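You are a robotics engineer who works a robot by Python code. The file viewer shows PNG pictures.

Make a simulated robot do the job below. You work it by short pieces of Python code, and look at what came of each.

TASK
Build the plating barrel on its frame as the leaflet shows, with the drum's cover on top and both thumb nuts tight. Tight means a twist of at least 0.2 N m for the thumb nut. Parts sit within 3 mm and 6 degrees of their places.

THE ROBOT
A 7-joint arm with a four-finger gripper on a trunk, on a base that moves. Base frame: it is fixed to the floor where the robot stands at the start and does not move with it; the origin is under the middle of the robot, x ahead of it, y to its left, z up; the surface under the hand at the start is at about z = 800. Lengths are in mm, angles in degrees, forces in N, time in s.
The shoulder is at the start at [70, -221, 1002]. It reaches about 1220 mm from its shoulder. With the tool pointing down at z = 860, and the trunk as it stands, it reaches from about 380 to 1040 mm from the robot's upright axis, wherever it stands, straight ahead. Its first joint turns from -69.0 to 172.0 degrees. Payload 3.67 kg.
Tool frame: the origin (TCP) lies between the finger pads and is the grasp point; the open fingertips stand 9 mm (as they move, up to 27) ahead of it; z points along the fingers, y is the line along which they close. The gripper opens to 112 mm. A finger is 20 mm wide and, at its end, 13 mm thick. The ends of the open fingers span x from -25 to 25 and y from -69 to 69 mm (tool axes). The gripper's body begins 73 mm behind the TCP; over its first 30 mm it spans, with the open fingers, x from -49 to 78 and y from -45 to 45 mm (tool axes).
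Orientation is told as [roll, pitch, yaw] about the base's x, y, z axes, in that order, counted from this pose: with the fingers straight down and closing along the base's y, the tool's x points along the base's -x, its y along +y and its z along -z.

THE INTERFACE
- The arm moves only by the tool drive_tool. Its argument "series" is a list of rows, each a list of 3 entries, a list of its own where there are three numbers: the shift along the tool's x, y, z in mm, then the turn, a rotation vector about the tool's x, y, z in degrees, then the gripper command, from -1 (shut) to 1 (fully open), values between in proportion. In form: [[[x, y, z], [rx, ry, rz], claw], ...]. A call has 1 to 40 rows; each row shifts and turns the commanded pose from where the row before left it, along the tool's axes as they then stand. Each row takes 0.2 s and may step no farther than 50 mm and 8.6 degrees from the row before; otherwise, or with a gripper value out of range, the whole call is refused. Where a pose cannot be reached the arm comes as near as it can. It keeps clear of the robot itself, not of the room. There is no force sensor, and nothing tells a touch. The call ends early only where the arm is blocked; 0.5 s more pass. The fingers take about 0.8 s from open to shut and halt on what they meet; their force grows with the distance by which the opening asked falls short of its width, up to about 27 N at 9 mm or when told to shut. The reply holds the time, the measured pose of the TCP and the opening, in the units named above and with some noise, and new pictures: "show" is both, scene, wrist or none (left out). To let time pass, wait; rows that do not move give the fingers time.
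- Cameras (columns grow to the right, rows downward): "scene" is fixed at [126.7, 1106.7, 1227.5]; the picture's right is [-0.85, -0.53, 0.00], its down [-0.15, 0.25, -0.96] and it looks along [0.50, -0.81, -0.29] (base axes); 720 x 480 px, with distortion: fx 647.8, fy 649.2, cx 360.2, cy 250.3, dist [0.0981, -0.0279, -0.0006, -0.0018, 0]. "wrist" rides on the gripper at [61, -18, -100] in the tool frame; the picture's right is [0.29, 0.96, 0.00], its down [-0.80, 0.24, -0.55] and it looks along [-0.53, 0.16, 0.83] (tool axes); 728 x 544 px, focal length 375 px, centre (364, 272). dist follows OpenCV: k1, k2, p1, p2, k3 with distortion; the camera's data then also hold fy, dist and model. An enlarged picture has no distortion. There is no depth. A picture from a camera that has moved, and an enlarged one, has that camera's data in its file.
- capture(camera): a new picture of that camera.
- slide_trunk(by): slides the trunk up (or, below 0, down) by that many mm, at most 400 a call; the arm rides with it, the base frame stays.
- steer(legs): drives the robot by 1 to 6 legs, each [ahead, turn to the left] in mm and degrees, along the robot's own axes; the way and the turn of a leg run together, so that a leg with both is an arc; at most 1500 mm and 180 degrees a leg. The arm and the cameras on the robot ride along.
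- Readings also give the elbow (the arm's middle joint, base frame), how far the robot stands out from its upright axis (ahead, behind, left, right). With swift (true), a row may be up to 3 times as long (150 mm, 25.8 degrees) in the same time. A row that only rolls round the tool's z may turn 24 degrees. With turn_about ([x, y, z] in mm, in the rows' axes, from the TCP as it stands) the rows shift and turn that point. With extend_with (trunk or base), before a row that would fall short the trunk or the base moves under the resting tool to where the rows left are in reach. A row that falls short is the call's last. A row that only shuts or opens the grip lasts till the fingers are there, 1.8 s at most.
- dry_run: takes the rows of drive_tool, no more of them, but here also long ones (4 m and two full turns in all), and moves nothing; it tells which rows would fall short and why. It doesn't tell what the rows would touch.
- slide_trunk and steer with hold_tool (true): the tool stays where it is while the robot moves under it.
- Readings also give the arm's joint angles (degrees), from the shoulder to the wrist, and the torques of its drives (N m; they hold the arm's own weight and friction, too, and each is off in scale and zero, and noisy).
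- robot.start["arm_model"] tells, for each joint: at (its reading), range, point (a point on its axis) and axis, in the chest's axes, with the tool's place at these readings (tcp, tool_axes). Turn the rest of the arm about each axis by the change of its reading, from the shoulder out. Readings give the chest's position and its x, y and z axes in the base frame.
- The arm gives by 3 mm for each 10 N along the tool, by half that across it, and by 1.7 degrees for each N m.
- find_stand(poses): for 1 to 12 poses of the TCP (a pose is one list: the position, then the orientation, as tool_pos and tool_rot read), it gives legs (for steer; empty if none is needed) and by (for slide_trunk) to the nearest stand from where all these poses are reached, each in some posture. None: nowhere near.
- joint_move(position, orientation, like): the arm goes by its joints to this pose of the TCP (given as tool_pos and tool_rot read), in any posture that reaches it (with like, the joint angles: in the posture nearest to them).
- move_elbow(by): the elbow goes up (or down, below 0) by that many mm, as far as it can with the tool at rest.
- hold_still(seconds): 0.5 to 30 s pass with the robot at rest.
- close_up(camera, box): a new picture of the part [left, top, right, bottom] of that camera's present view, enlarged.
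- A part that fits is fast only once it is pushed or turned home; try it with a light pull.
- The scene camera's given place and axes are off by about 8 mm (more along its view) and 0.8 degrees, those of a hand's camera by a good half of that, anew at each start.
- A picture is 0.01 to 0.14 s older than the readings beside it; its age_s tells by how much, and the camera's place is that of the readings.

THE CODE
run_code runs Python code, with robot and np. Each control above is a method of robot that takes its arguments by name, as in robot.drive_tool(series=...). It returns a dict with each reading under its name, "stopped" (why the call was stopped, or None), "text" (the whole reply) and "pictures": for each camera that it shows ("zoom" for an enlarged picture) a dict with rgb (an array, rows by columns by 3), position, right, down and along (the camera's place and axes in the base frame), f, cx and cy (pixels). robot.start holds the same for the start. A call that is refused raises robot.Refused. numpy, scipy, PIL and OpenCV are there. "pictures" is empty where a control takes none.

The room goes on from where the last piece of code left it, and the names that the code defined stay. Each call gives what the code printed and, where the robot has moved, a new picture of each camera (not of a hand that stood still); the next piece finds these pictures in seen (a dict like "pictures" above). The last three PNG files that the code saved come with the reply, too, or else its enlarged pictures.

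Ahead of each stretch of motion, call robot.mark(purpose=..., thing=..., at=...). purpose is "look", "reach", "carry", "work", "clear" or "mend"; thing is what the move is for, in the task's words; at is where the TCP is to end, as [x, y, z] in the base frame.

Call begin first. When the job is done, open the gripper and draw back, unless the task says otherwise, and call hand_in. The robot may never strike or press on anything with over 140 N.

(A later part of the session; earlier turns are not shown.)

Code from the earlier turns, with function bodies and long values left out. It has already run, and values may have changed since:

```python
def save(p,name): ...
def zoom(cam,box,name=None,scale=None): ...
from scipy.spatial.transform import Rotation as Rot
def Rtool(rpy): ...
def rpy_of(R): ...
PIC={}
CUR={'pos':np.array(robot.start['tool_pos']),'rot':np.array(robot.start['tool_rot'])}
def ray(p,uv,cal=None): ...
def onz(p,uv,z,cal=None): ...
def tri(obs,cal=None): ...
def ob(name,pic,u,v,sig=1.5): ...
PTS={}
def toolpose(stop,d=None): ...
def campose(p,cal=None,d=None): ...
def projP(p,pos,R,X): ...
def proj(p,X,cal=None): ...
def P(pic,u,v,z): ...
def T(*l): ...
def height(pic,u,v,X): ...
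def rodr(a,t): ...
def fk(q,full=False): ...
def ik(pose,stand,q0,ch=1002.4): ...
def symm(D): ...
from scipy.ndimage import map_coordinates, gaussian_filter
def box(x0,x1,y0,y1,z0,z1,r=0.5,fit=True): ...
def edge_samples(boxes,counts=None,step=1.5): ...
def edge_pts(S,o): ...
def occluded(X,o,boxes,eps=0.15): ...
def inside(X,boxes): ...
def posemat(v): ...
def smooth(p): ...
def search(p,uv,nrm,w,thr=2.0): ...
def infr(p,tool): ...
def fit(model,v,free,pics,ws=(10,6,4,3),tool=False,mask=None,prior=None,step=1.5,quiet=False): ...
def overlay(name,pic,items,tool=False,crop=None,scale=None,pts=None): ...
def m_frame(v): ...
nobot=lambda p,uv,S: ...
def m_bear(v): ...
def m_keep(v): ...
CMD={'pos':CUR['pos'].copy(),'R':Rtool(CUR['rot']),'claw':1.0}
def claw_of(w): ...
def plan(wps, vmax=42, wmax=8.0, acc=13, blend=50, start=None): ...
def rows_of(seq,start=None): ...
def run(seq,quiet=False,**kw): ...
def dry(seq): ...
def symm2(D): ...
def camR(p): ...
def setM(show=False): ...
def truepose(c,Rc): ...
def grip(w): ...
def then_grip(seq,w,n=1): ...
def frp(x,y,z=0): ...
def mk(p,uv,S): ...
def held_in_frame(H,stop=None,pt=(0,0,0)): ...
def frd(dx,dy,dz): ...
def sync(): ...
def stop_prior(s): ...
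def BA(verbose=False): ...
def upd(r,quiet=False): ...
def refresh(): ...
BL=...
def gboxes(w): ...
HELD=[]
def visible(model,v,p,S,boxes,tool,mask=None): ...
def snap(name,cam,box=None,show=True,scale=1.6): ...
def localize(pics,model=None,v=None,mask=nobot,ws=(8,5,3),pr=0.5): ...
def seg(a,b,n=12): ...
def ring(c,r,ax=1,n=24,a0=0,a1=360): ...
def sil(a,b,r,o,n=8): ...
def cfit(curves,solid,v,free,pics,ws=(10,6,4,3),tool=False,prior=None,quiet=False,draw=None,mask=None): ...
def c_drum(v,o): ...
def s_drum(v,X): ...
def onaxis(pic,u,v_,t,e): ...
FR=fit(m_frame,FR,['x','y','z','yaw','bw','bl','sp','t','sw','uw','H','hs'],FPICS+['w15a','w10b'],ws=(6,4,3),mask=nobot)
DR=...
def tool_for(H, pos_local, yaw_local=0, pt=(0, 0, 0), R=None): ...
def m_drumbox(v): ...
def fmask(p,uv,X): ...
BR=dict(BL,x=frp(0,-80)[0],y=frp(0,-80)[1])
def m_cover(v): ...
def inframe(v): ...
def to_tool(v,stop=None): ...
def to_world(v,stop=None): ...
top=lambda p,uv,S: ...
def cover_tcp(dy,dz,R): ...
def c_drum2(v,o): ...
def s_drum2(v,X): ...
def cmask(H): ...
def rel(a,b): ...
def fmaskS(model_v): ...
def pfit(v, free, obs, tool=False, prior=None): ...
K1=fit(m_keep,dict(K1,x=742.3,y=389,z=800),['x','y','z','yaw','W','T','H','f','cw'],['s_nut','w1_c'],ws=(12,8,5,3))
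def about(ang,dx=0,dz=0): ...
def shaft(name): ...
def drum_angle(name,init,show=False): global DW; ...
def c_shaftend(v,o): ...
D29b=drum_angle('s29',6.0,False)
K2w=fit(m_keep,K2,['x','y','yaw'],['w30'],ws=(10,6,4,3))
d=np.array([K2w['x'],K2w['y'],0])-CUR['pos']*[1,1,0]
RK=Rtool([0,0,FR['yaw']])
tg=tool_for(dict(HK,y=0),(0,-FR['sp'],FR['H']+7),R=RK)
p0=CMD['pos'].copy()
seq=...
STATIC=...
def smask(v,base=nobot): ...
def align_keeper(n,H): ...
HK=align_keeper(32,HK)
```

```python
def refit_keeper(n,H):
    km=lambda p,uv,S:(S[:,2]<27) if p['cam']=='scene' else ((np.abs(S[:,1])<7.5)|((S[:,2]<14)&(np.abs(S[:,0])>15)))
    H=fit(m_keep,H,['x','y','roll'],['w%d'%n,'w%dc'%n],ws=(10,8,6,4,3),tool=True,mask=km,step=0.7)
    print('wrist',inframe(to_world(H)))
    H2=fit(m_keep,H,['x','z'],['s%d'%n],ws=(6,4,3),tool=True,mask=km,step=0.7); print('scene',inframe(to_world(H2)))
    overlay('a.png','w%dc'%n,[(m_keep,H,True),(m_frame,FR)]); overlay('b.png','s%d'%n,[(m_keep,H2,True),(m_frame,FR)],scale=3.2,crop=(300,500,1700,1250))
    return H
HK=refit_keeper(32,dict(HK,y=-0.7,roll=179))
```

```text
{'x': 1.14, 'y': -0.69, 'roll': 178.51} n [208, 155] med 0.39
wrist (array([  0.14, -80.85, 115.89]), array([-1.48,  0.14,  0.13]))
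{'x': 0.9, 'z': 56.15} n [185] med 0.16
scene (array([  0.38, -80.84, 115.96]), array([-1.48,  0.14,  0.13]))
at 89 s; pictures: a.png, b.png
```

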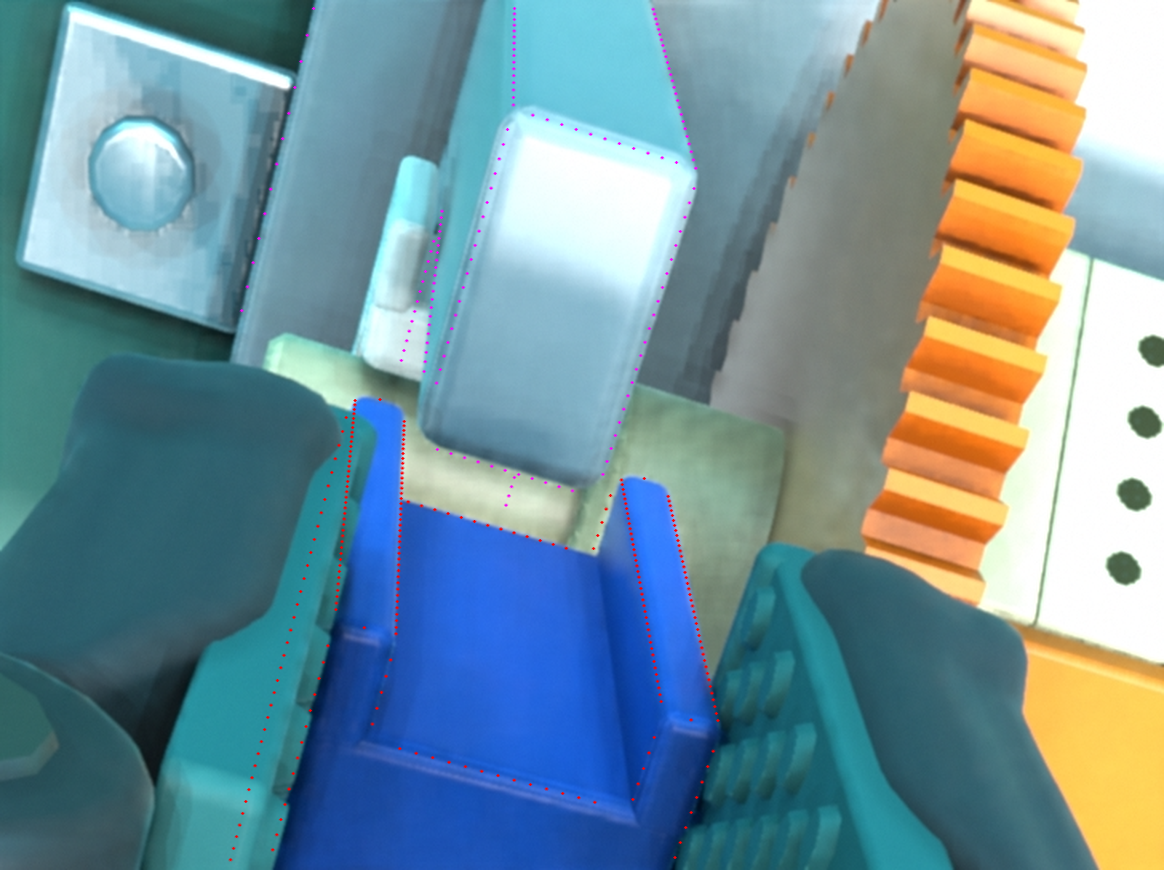

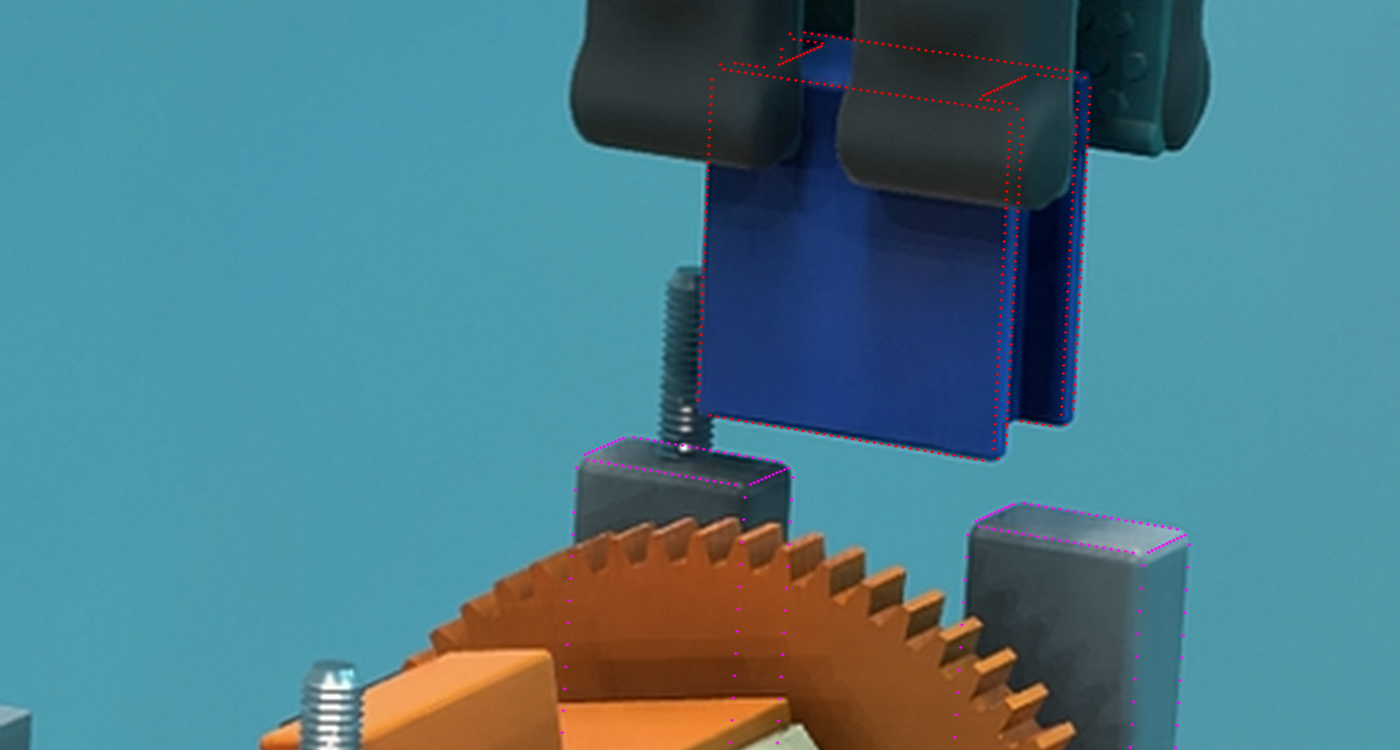

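```python
def keeper_in(H,side,total,n):
    pos,ang=inframe(to_world(H)); p0=CMD['pos'].copy()
    Q=Rot.from_rotvec(np.radians(-ang[0]*np.cos(np.radians(ang[2])))*frd(1,0,0)).as_matrix()
    bot=CMD['R']@posemat(H)[0]
    d=frd(-pos[0]+XC,side*FR['sp']-pos[1],0)+bot-Q@bot; print('shift',d)
    r=run(plan([dict(pos=p0+d+[0,0,-3.5],R=Q@CMD['R'],v=6,b=1.5),dict(pos=p0+d+[0,0,-13],v=5)]))
    snap('w%dc'%n,'wrist',[310,90,430,210]); snap('w%db'%n,'wrist',[330,20,728,320] if side<0 else [0,0,400,300],show=False)
    localize(['w%dc'%n,'w%db'%n],mask=smask(FR),pr=0.15)
    H=fit(m_keep,H,['x','y','z'],['w%dc'%n],ws=(6,4,3),tool=True,mask=lambda p,uv,S:(np.abs(S[:,1])<7.5)&(S[:,2]>12),step=0.7,prior={'z':0.2})
    pos,ang=inframe(to_world(H)); print(pos,ang)
    if abs(CUR['pos'][2]-CMD['pos'][2])<1.5 and pos[2]<104.5:
        p1=CMD['pos'].copy(); c=frd(-0.5*pos[0],0.5*(side*FR['sp']-pos[1]),0)
        run(plan([dict(pos=p1+c+[0,0,-6],v=10,b=2),dict(pos=p1+c+[0,0,13-total],v=8)]))
XC=-0.1
keeper_in(HK,-1,32.6,33)
snap('s34','scene',[410,185,530,265])
```

```text
shift [-0.3  -0.69 -0.  ]
stop 33 t 89.7 pos [567.84 -86.45 958.68] rot [ 1.48  0.04 -4.82] open 19.1 
  q [147.4  74.6  32.8 115.9 -77.5 -82.9  38.4] tq [ 24.93 -30.27  18.11  -6.16   0.13  -0.2    0.06] chest z 1109.8
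  rows 4 err pos [0.42 0.29 0.92] err rot [-0.    0.04  0.15] None
localize shift [-0.51 -0.46 -0.56] pos [567.33 -86.9  958.12] err [-0.09 -0.17  0.36]
{'x': 1.79, 'y': -0.78, 'z': 54.58} n [79] med 0.21
[ -0.81 -80.37 104.37] [-0.01  0.04  0.15]
stop 34 t 91.1 pos [568.01 -87.06 937.2 ] rot [ 1.52  0.14 -4.8 ] open 19.1 
  q [145.5  74.9  33.  116.1 -78.7 -81.5  38.5] tq [ 24.96 -30.23  18.52  -7.     0.02  -0.21   0.1 ] chest z 1106.8
  rows 4 err pos [ 0.17 -0.42 -0.97] err rot [0.05 0.14 0.17] None
at 91 s; pictures: scene, wrist, w33c.png, s34.png
```

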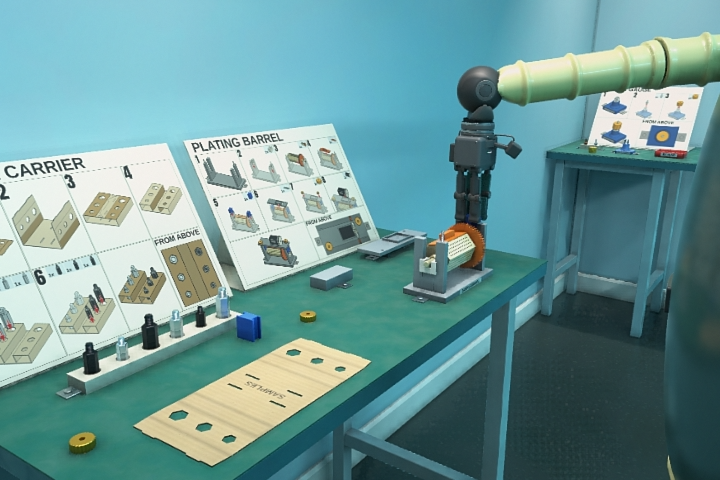

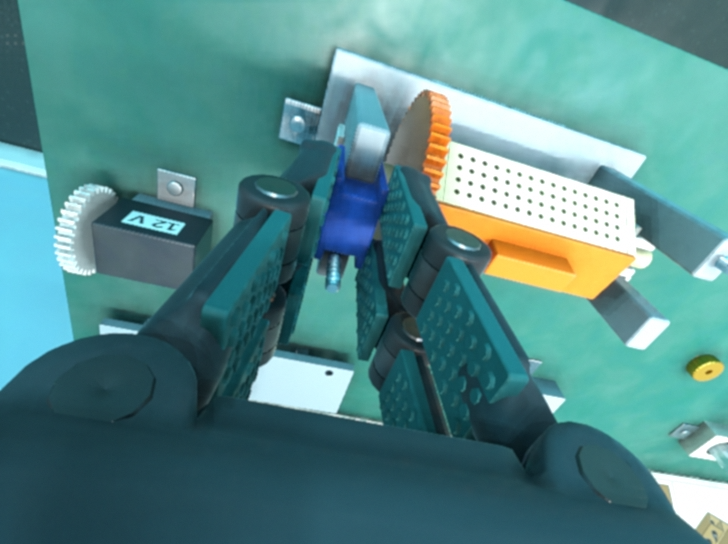

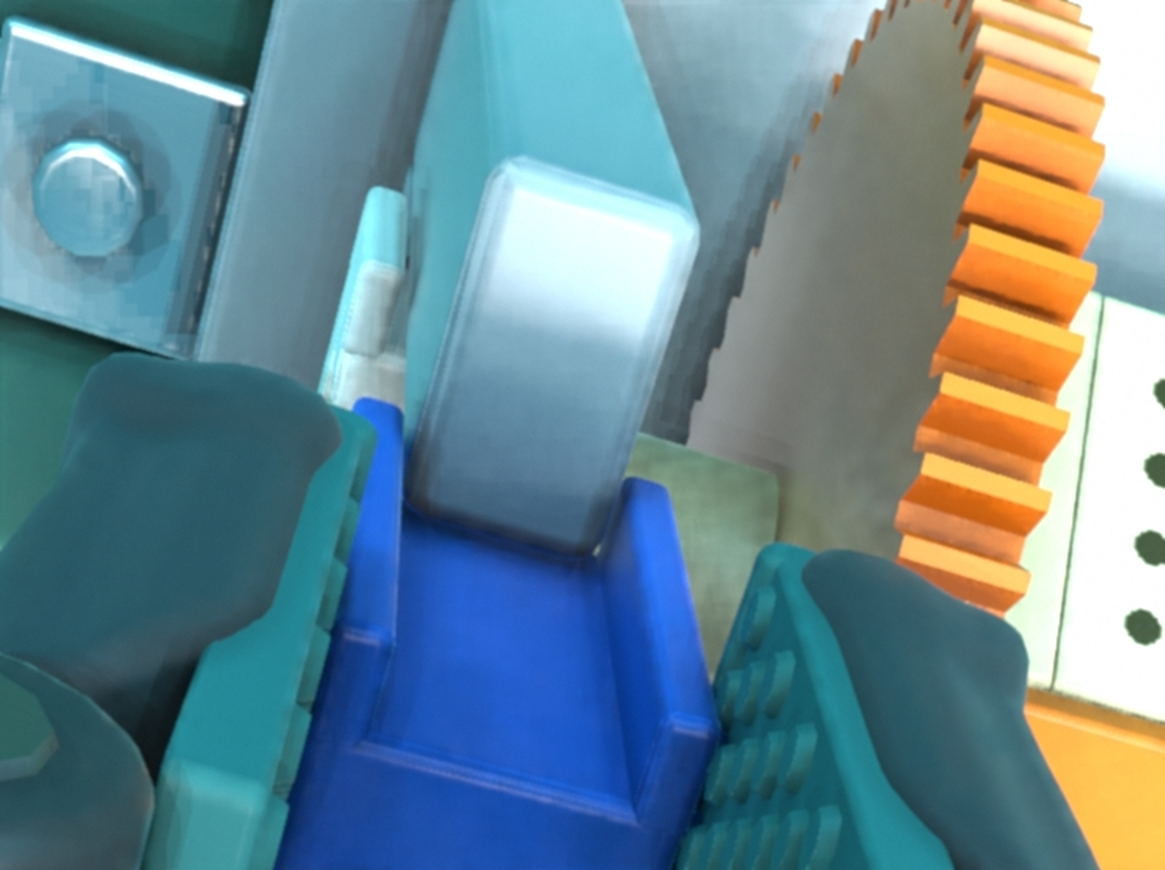

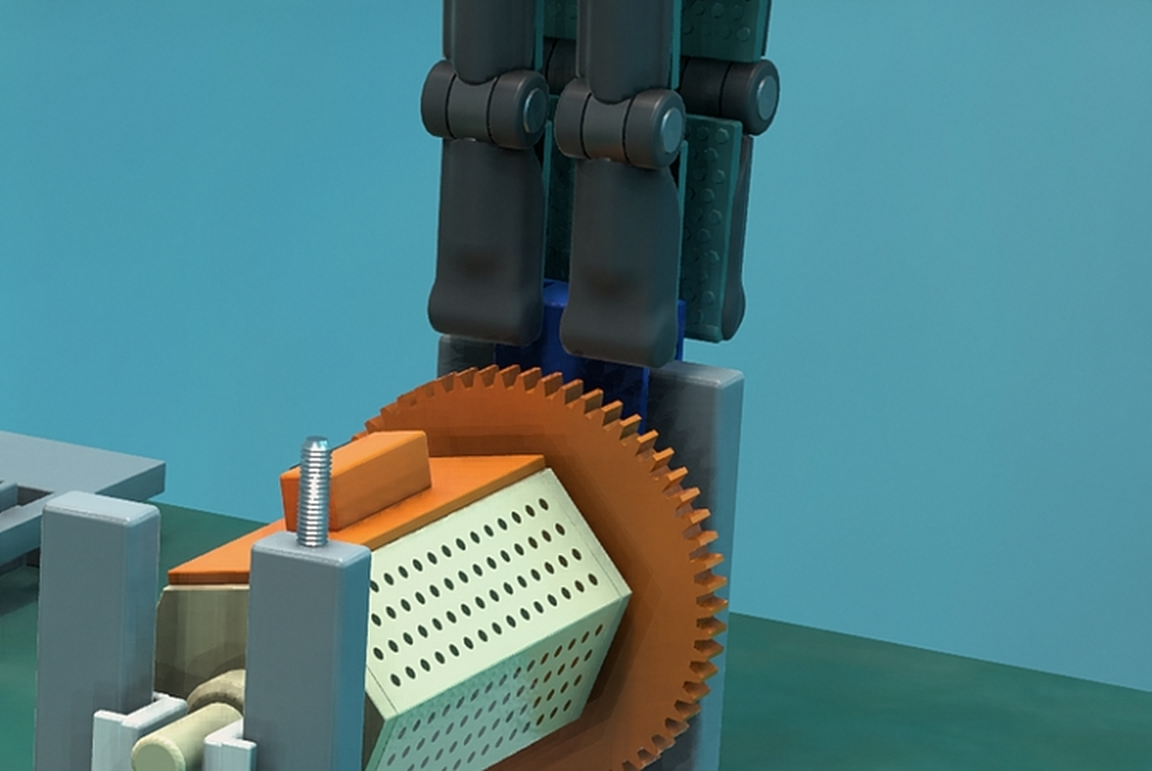

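```python
HELD[:]=[]
p0=CMD['pos'].copy()
robot.mark(purpose='clear',thing='first blue keeper',at=[p0[0],p0[1],975])
r=run([(p0,CMD['R'],claw_of(w)) for w in (14,20,28)])
snap('s35','scene',[440,195,510,255]); snap('w35','wrist',[250,80,490,310])
c=frp(0,-80,70.7); KR=dict(K1,x=c[0],y=c[1],z=c[2],yaw=FR['yaw'])
overlay('a.png','w35',[(m_keep,KR)])
```

```text
stop 35 t 92.3 pos [567.92 -87.53 938.15] rot [ 1.66  0.25 -4.86] open 28.5 
  q [145.5  74.9  33.  116.  -78.5 -81.6  38.4] tq [ 25.16 -29.67  18.28  -5.7    0.17  -0.35   0.08] chest z 1106.8
  rows 3 err pos [ 0.08 -0.89 -0.01] err rot [0.2  0.23 0.11] None
at 92 s; pictures: scene, wrist, s35.png, w35.png, a.png
```

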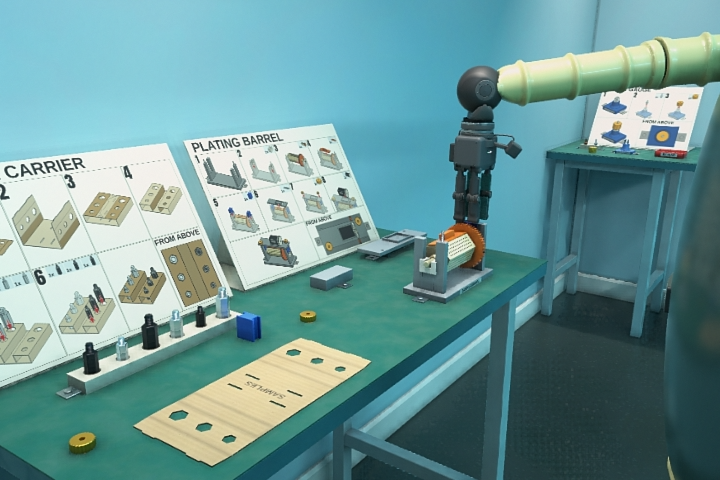

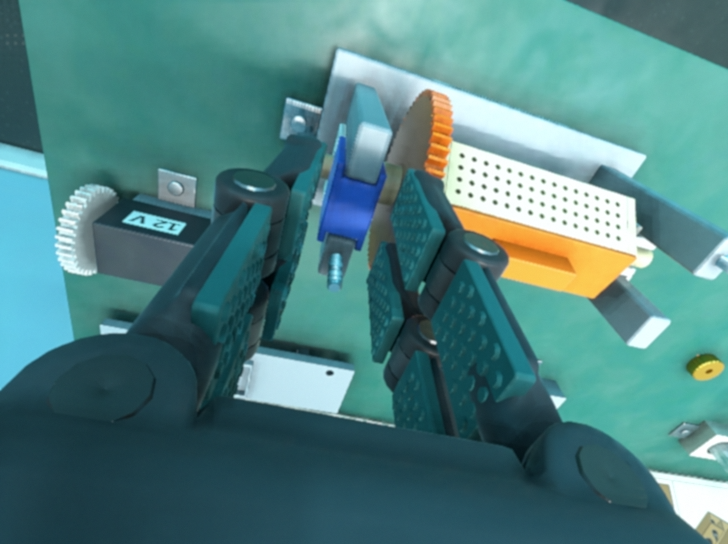

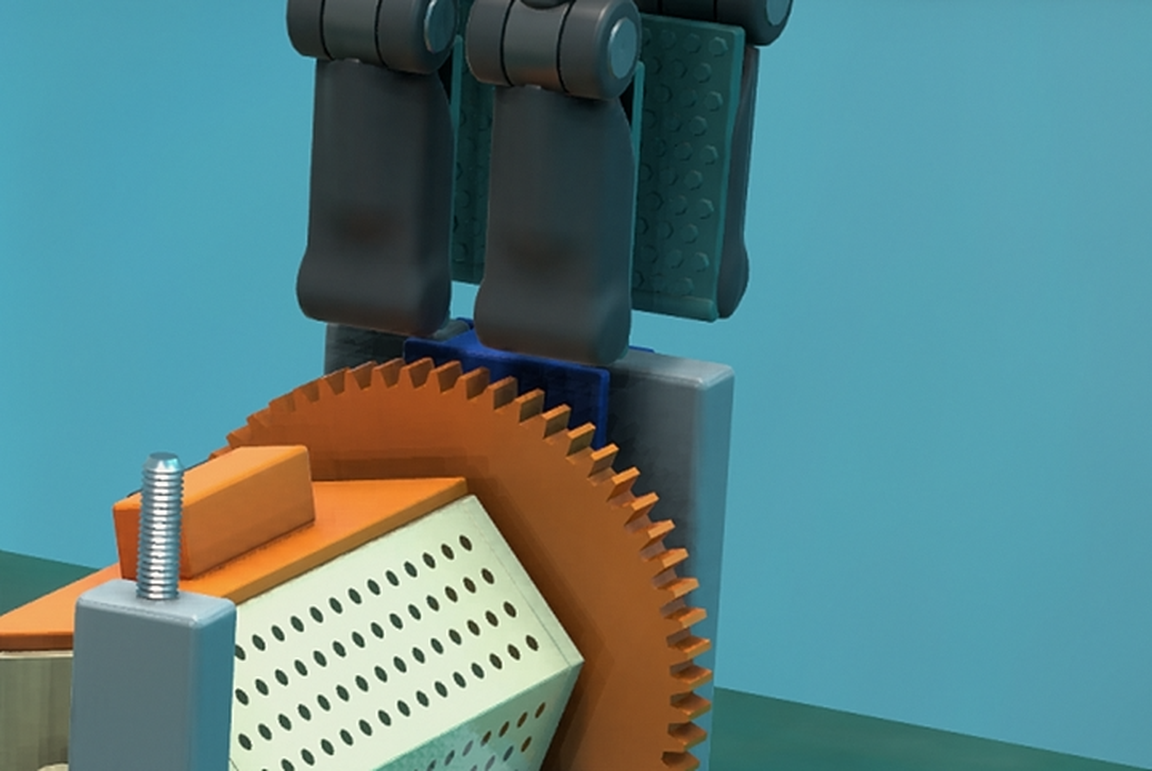

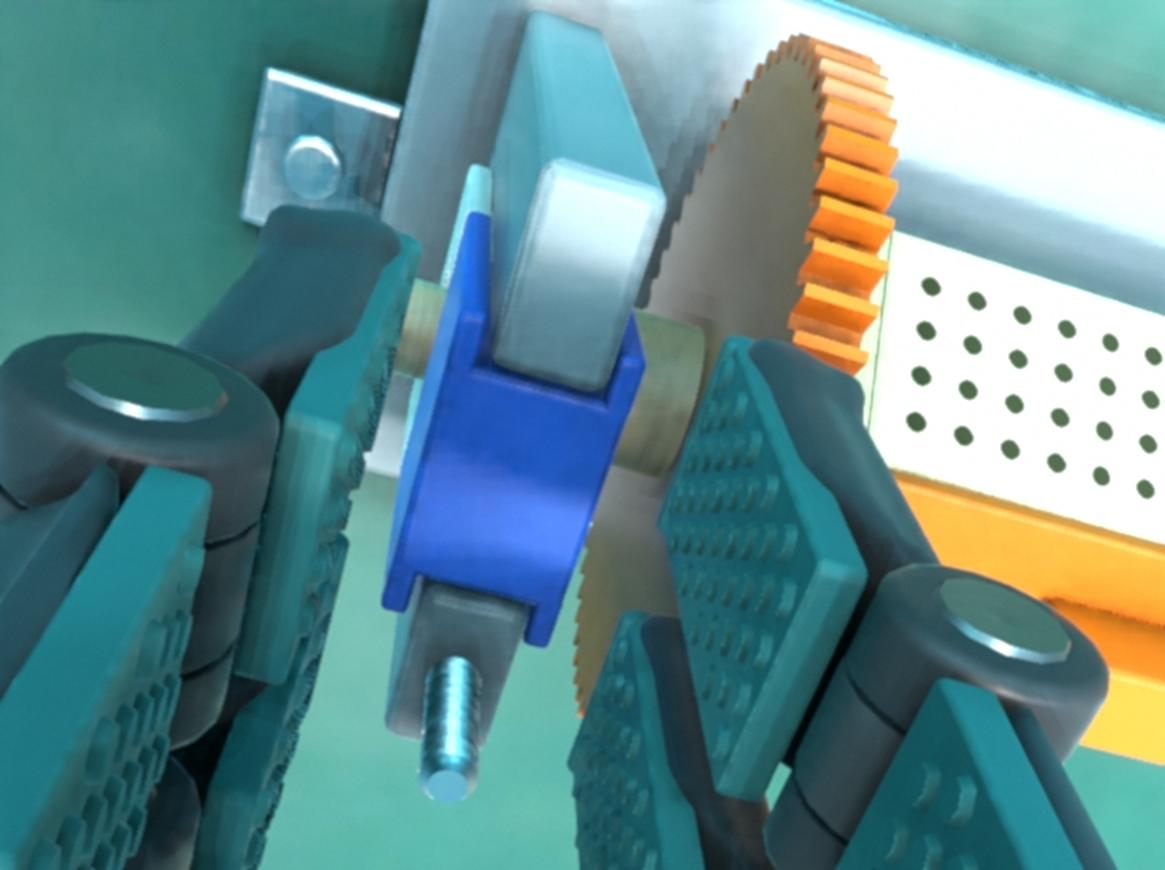

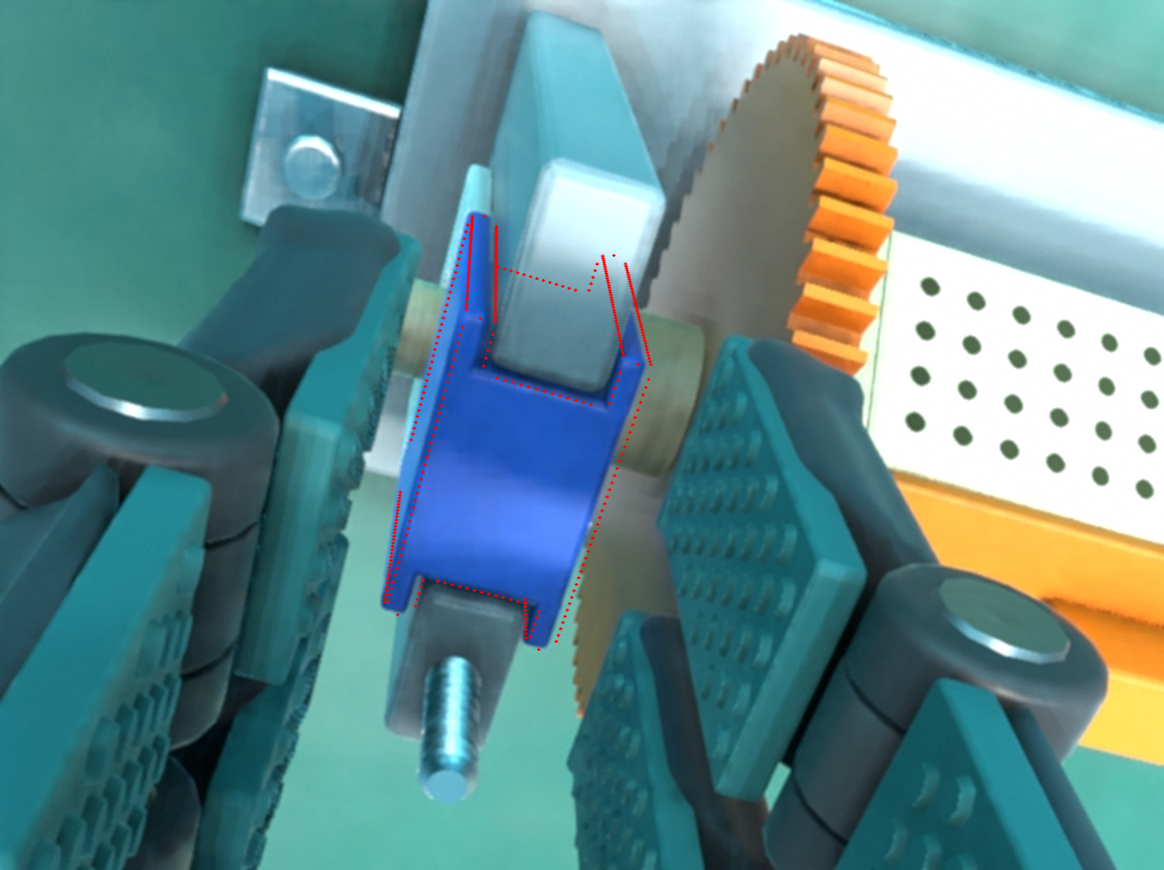

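```python
p0=CMD['pos'].copy()
GK=np.array([K1['x'],K1['y'],856.2])
seq=plan([dict(pos=[p0[0],p0[1],982],rot=[0,0,-5],b=22,w=30),dict(pos=[GK[0],GK[1],972],rot=[0,0,K1['yaw']],w=40,b=60),dict(pos=GK+[0,0,28],v=30)])
for q in seq: print(q[0],end=' ')
dry(seq)
robot.mark(purpose='reach',thing='second blue keeper',at=list(GK))
r=run(seq)
snap('w36','wrist',[250,80,490,310],show=False)
K1w=fit(m_keep,K1,['x','y','yaw'],['w36'],ws=(10,6,4,3)); overlay('a.png','w36',[(m_keep,K1w)])
D36=drum_angle('s36',6.7,True)
```

```text
[567.84 -86.64 944.07] [567.85 -86.6  961.8 ] [573.98 -69.91 981.43] [587.46 -33.16 980.88] [601.26   4.42 980.09] [615.05  42.   979.3 ] [628.85  79.59 978.51] [642.64 117.17 977.72] [656.44 154.76 976.93] [670.23 192.34 976.14] [684.03 229.93 975.35] [697.82 267.51 974.56] [711.62 305.09 973.77] [725.41 342.66 972.51] [736.63 373.23 959.44] [741.61 386.81 935.16] [742.57 389.43 907.83] [742.57 389.43 890.11] [742.57 389.43 884.2 ] dry 19 every row is in reach
stop 36 t 96.5 pos [743.33 389.81 884.55] rot [-0.11 -0.06 -2.44] open 40.2 
  q [117.5  18.   51.   93.8 -62.5 -61.7  62. ] tq [ 48.89  -0.54  15.26 -10.25   0.17  -0.2    0.18] chest z 1107.3
  rows 19 err pos [0.75 0.38 0.35] err rot [-0.11 -0.06 -0.07] None
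{'x': 743.32, 'y': 389.43, 'yaw': -2.33} n [227] med 0.37
{'x': 574.11, 'z': 864.1, 'pitch': 4.82} n [107] med 0.44
drum (array([ 0.14,  7.51, 64.94]), array([ 0.  ,  4.82, -0.  ]))
at 97 s; pictures: scene, wrist, a.png, s36.png
```

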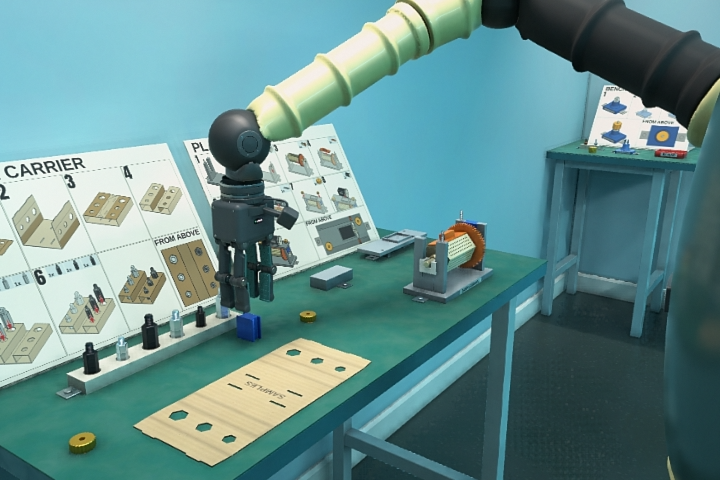

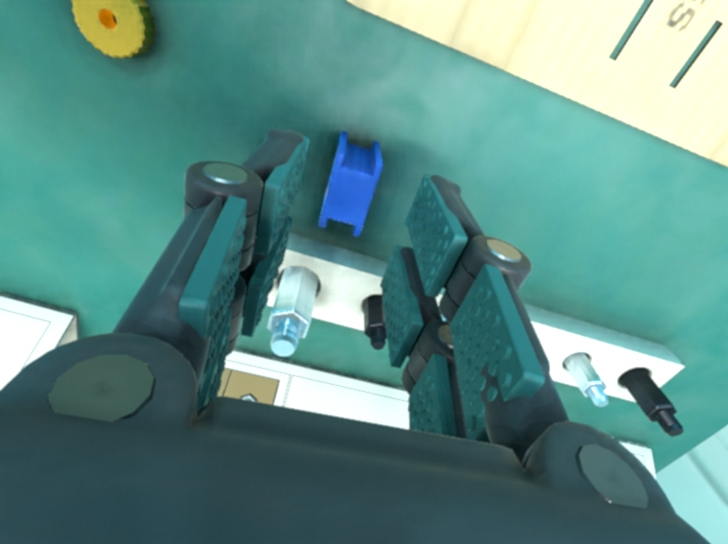

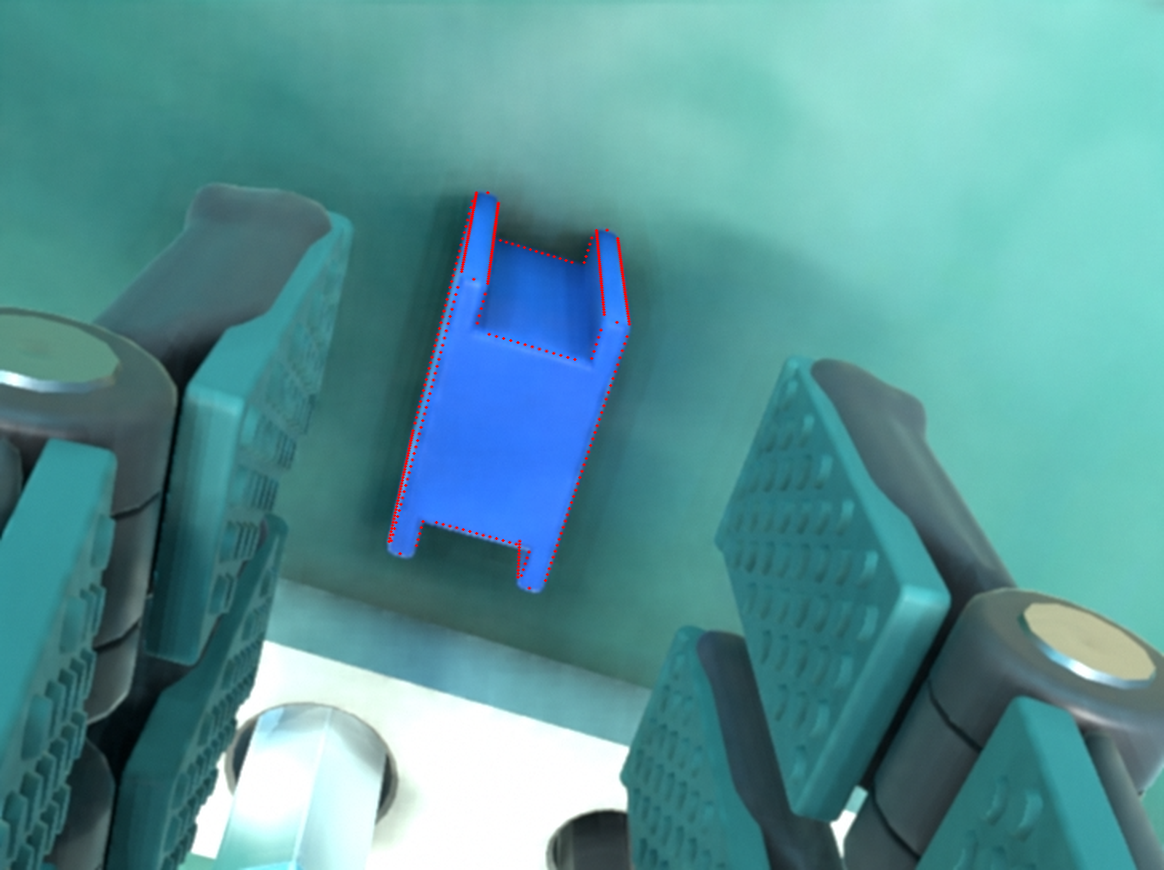

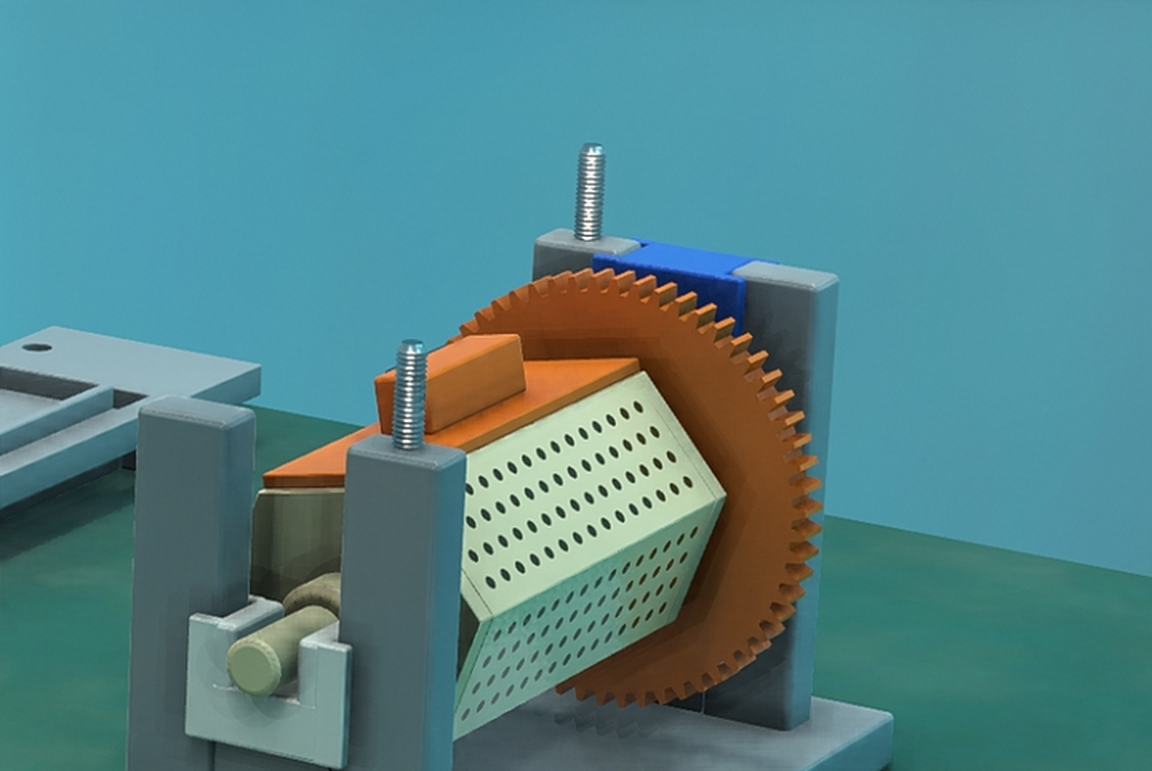

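```python
# drum angle from the hole pattern on its near upper face
t,Q=posemat(DR); hl=[Q.T@(PTS[n]-t) for n in ['dh1','dh2','dh3','dh4']]
HOLES=np.array([(1-a)*((1-b)*hl[0]+b*hl[1])+a*((1-b)*hl[2]+b*hl[3]) for a in np.linspace(0,1,15) for b in np.linspace(0,1,4)])
from scipy.optimize import minimize
def hole_angle(pn,rng=(-12,25)):
    p=PIC[pn]; g=p['rgb'].astype(float).mean(2); k=p['f']/3300; g=gaussian_filter(g,1.3*k)-gaussian_filter(g,5*k); pos,R=campose(p)
    def sc(x):
        c=frp(x[1],7.2,x[2]); Q=Rot.from_euler('xyz',[0,x[0],FR['yaw']],degrees=True).as_matrix(); uv=projP(p,pos,R,HOLES@Q.T+c)-0.5
        return np.clip(map_coordinates(g,[uv[:,1],uv[:,0]],order=1,mode='constant'),-40,10).mean()
    best=min(((sc([a,x,64.6]),a,x) for a in np.arange(*rng,0.5) for x in (-0.8,-0.3,0.2,0.7)))
    s=minimize(lambda x:sc([x[0],x[1],64.6]),best[1:],method='Nelder-Mead'); return round(s.x[0],2),round(s.x[1],2),round(s.fun,1)
for pn in ['s18','s20','s21','s22','s23','s24','s25','s26','s27','s28','s29','s30','s31','s32','s34','s35','s36']:
    st=PIC[pn]['stop']; print(pn,st,hole_angle(pn))
```

```text
s18 18 (np.float64(-1.04), np.float64(-0.03), np.float64(-22.6))
s20 20 (np.float64(4.8), np.float64(0.58), np.float64(-39.3))
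s21 21 (np.float64(4.8), np.float64(0.58), np.float64(-39.2))
s22 22 (np.float64(4.93), np.float64(0.44), np.float64(-39.4))
s23 23 (np.float64(4.23), np.float64(0.06), np.float64(-39.5))
s24 24 (np.float64(-2.06), np.float64(0.07), np.float64(-39.9))
s25 25 (np.float64(6.09), np.float64(1.03), np.float64(-38.9))
s26 26 (np.float64(0.22), np.float64(0.44), np.float64(-39.7))
s27 27 (np.float64(-0.26), np.float64(0.59), np.float64(-39.7))
s28 28 (np.float64(-0.23), np.float64(0.6), np.float64(-39.7))
s29 29 (np.float64(5.02), np.float64(0.75), np.float64(-39.3))
s30 30 (np.float64(8.83), np.float64(0.44), np.float64(-39.0))
s31 31 (np.float64(10.32), np.float64(-0.22), np.float64(-23.3))
s32 32 (np.float64(11.6), np.float64(-0.06), np.float64(-31.2))
s34 34 (np.float64(8.43), np.float64(0.55), np.float64(-38.9))
s35 35 (np.float64(10.42), np.float64(-0.08), np.float64(-38.2))
s36 36 (np.float64(9.19), np.float64(0.51), np.float64(-38.6))
at 97 s; pictures: none, as the robot has not moved
```

```python
STATIC[0]=(STATIC[0][0],dict(D29b,pitch=11)); STATIC.append((m_keep,KR))
d=np.array([K1w['x'],K1w['y'],0])-CUR['pos']*[1,1,0]
tg=CMD['pos']+0.85*d; tg[2]=856.2
seq=plan([dict(pos=tg+[0,0,12],rot=[0,0,-2.3],w=35,b=5),dict(pos=tg,v=12,w=32)])
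r=run(then_grip(seq,0))
if 17<CUR['open']<21:
    HK=dict(K1,x=0,y=0,z=56.4,roll=180,pitch=0,yaw=180)
    tg=tool_for(HK,(0,FR['sp'],FR['H']+7),R=RK); p0=CMD['pos'].copy()
    seq=plan([dict(pos=[p0[0],p0[1],925],b=45),dict(pos=[tg[0]+3,tg[1]+6,1005],R=RK,b=22),dict(pos=tg+[0,0,14],v=16,b=3),dict(pos=tg,v=12)])
    for q in seq: print(q[0],end=' ')
    robot.mark(purpose='carry',thing='second blue keeper',at=list(tg-[0,0,44]))
    r=run(seq)
    HELD[:]=[(m_keep,HK)]
    snap('w38','wrist',[250,80,490,310],show=False); snap('w38c','wrist',[310,90,430,210],show=False); snap('w38b','wrist',[0,0,400,300],show=False);snap('s38','scene',[380,180,500,260],show=False)
    localize(['w38','w38c','w38b'],mask=smask(FR),pr=0.15)
    HK=refit_keeper(38,HK)
```

```text
stop 37 t 98.6 pos [742.04 389.24 858.13] rot [-0.1  -0.01 -2.37] open 18.8 
  q [115.7  17.6  50.3  93.8 -64.  -60.   62.7] tq [46.26  0.09 13.52 -9.95  0.13 -0.12  0.13] chest z 1107.7
  rows 5 err pos [-0.53  0.12  1.93] err rot [-0.1  -0.01 -0.07] None
[742.57 389.11 862.65] [742.56 389.09 882.  ] [738.72 381.64 912.7 ] [723.2  351.48 934.71] [704.53 315.23 944.1 ] [685.87 278.98 953.47] [667.21 242.73 962.84] [648.55 206.48 972.22] [629.88 170.24 981.59] [611.22 133.99 990.96] [595.47 103.39 998.87] [ 585.36   83.72 1001.27] [581.01  75.17 989.95] [580.26  73.68 977.37] [580.26  73.68 970.95] stop 38 t 102.1 pos [580.47  73.75 971.09] rot [-0.19  0.21 -4.65] open 18.8 
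  q [141.   56.5  38.1 121.  -70.6 -72.6  53.9] tq [ 31.38 -20.18  15.93  -8.6    0.19  -0.31   0.15] chest z 1106.0
  rows 15 err pos [0.21 0.07 0.14] err rot [-0.18  0.22  0.32] None
localize shift [-0.04 -0.25 -0.04] pos [580.44  73.5  971.04] err [ 0.17 -0.18  0.09]
{'x': -0.43, 'y': -0.85, 'roll': 178.31} n [193, 153] med 0.43
wrist (array([  0.42,  78.9 , 115.48]), array([-1.89,  0.21,  0.32]))
{'x': -0.96, 'z': 57.67} n [182] med 0.22
scene (array([  0.95,  78.9 , 114.21]), array([-1.89,  0.21,  0.32]))
at 102 s; pictures: scene, wrist, a.png, b.png
```

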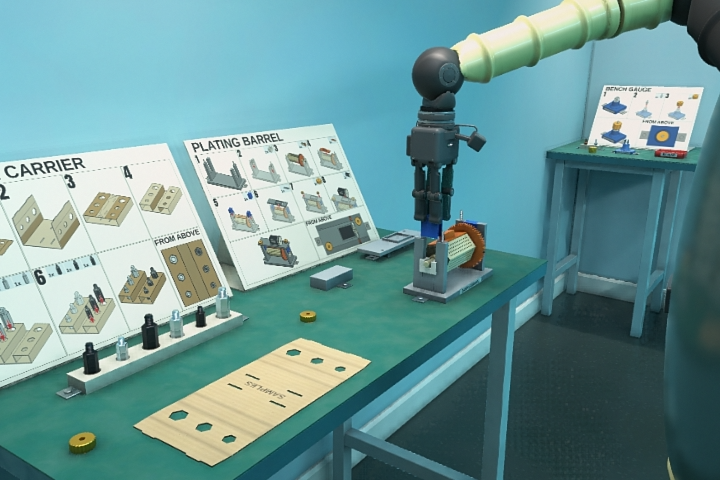

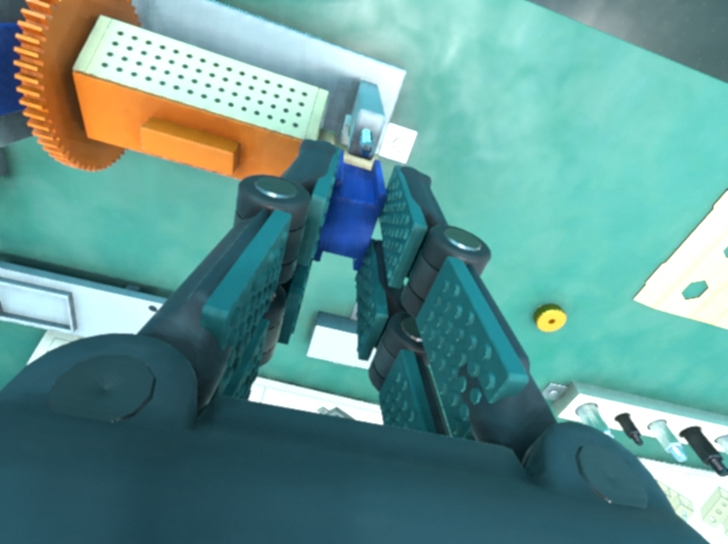

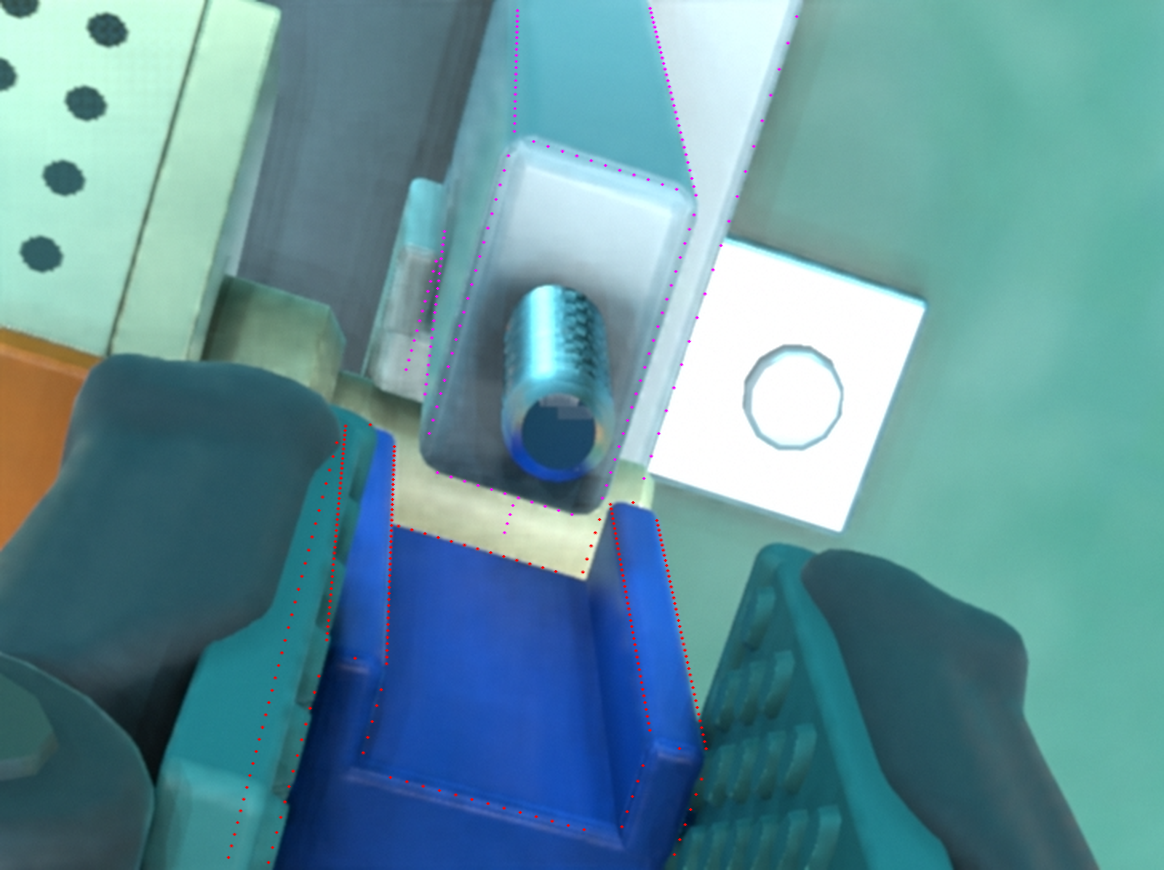

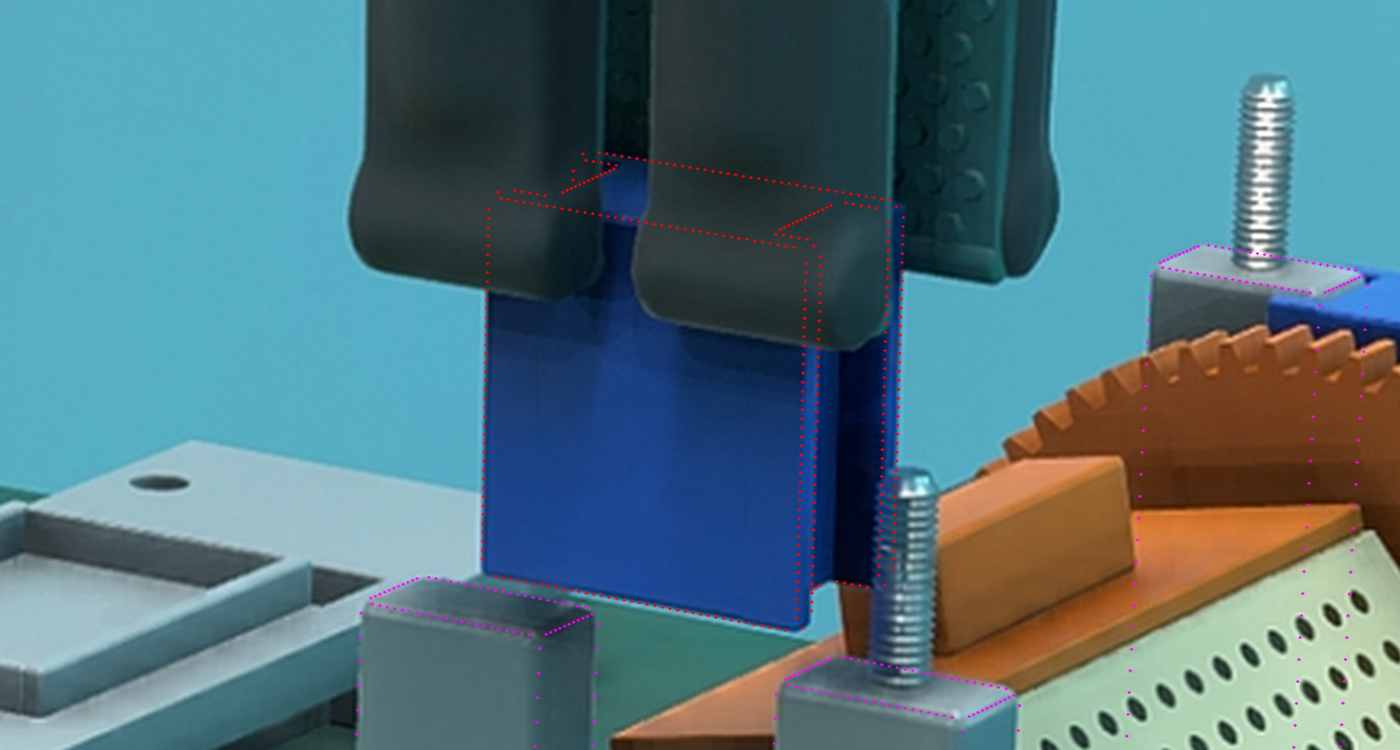

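```python
HK.update(x=-0.96,z=57.67,y=-0.72)
keeper_in(HK,1,43.7,39)
snap('s40','scene',[390,210,490,285])
```

```text
shift [-1.12 -0.73 -0.01]
stop 39 t 103.3 pos [579.48  72.49 957.38] rot [ 2.05 -0.05 -4.65] open 18.8 
  q [139.8  58.3  38.4 121.5 -71.3 -71.   53.4] tq [ 30.45 -21.54  16.32  -8.34   0.14  -0.27   0.13] chest z 1105.8
  rows 4 err pos [ 0.34 -0.46 -0.57] err rot [ 0.16 -0.06  0.32] None
localize shift [-0.51 -0.24 -0.03] pos [578.97  72.25 957.34] err [-0.17 -0.7  -0.6 ]
{'x': -0.05, 'y': -0.9, 'z': 55.72} n [79] med 0.4
[ -1.07  79.67 102.46] [ 0.36 -0.05  0.32]
stop 40 t 104.7 pos [579.05  72.82 927.34] rot [ 2.07 -0.06 -4.74] open 18.8 
  q [137.8  57.8  36.8 121.8 -73.4 -68.   54.1] tq [ 30.04 -19.88  15.13  -7.84  -0.31  -0.44   0.11] chest z 1105.9
  rows 5 err pos [-0.65 -0.3   0.1 ] err rot [ 0.18 -0.07  0.22] None
at 105 s; pictures: scene, wrist, w39c.png, s40.png
```

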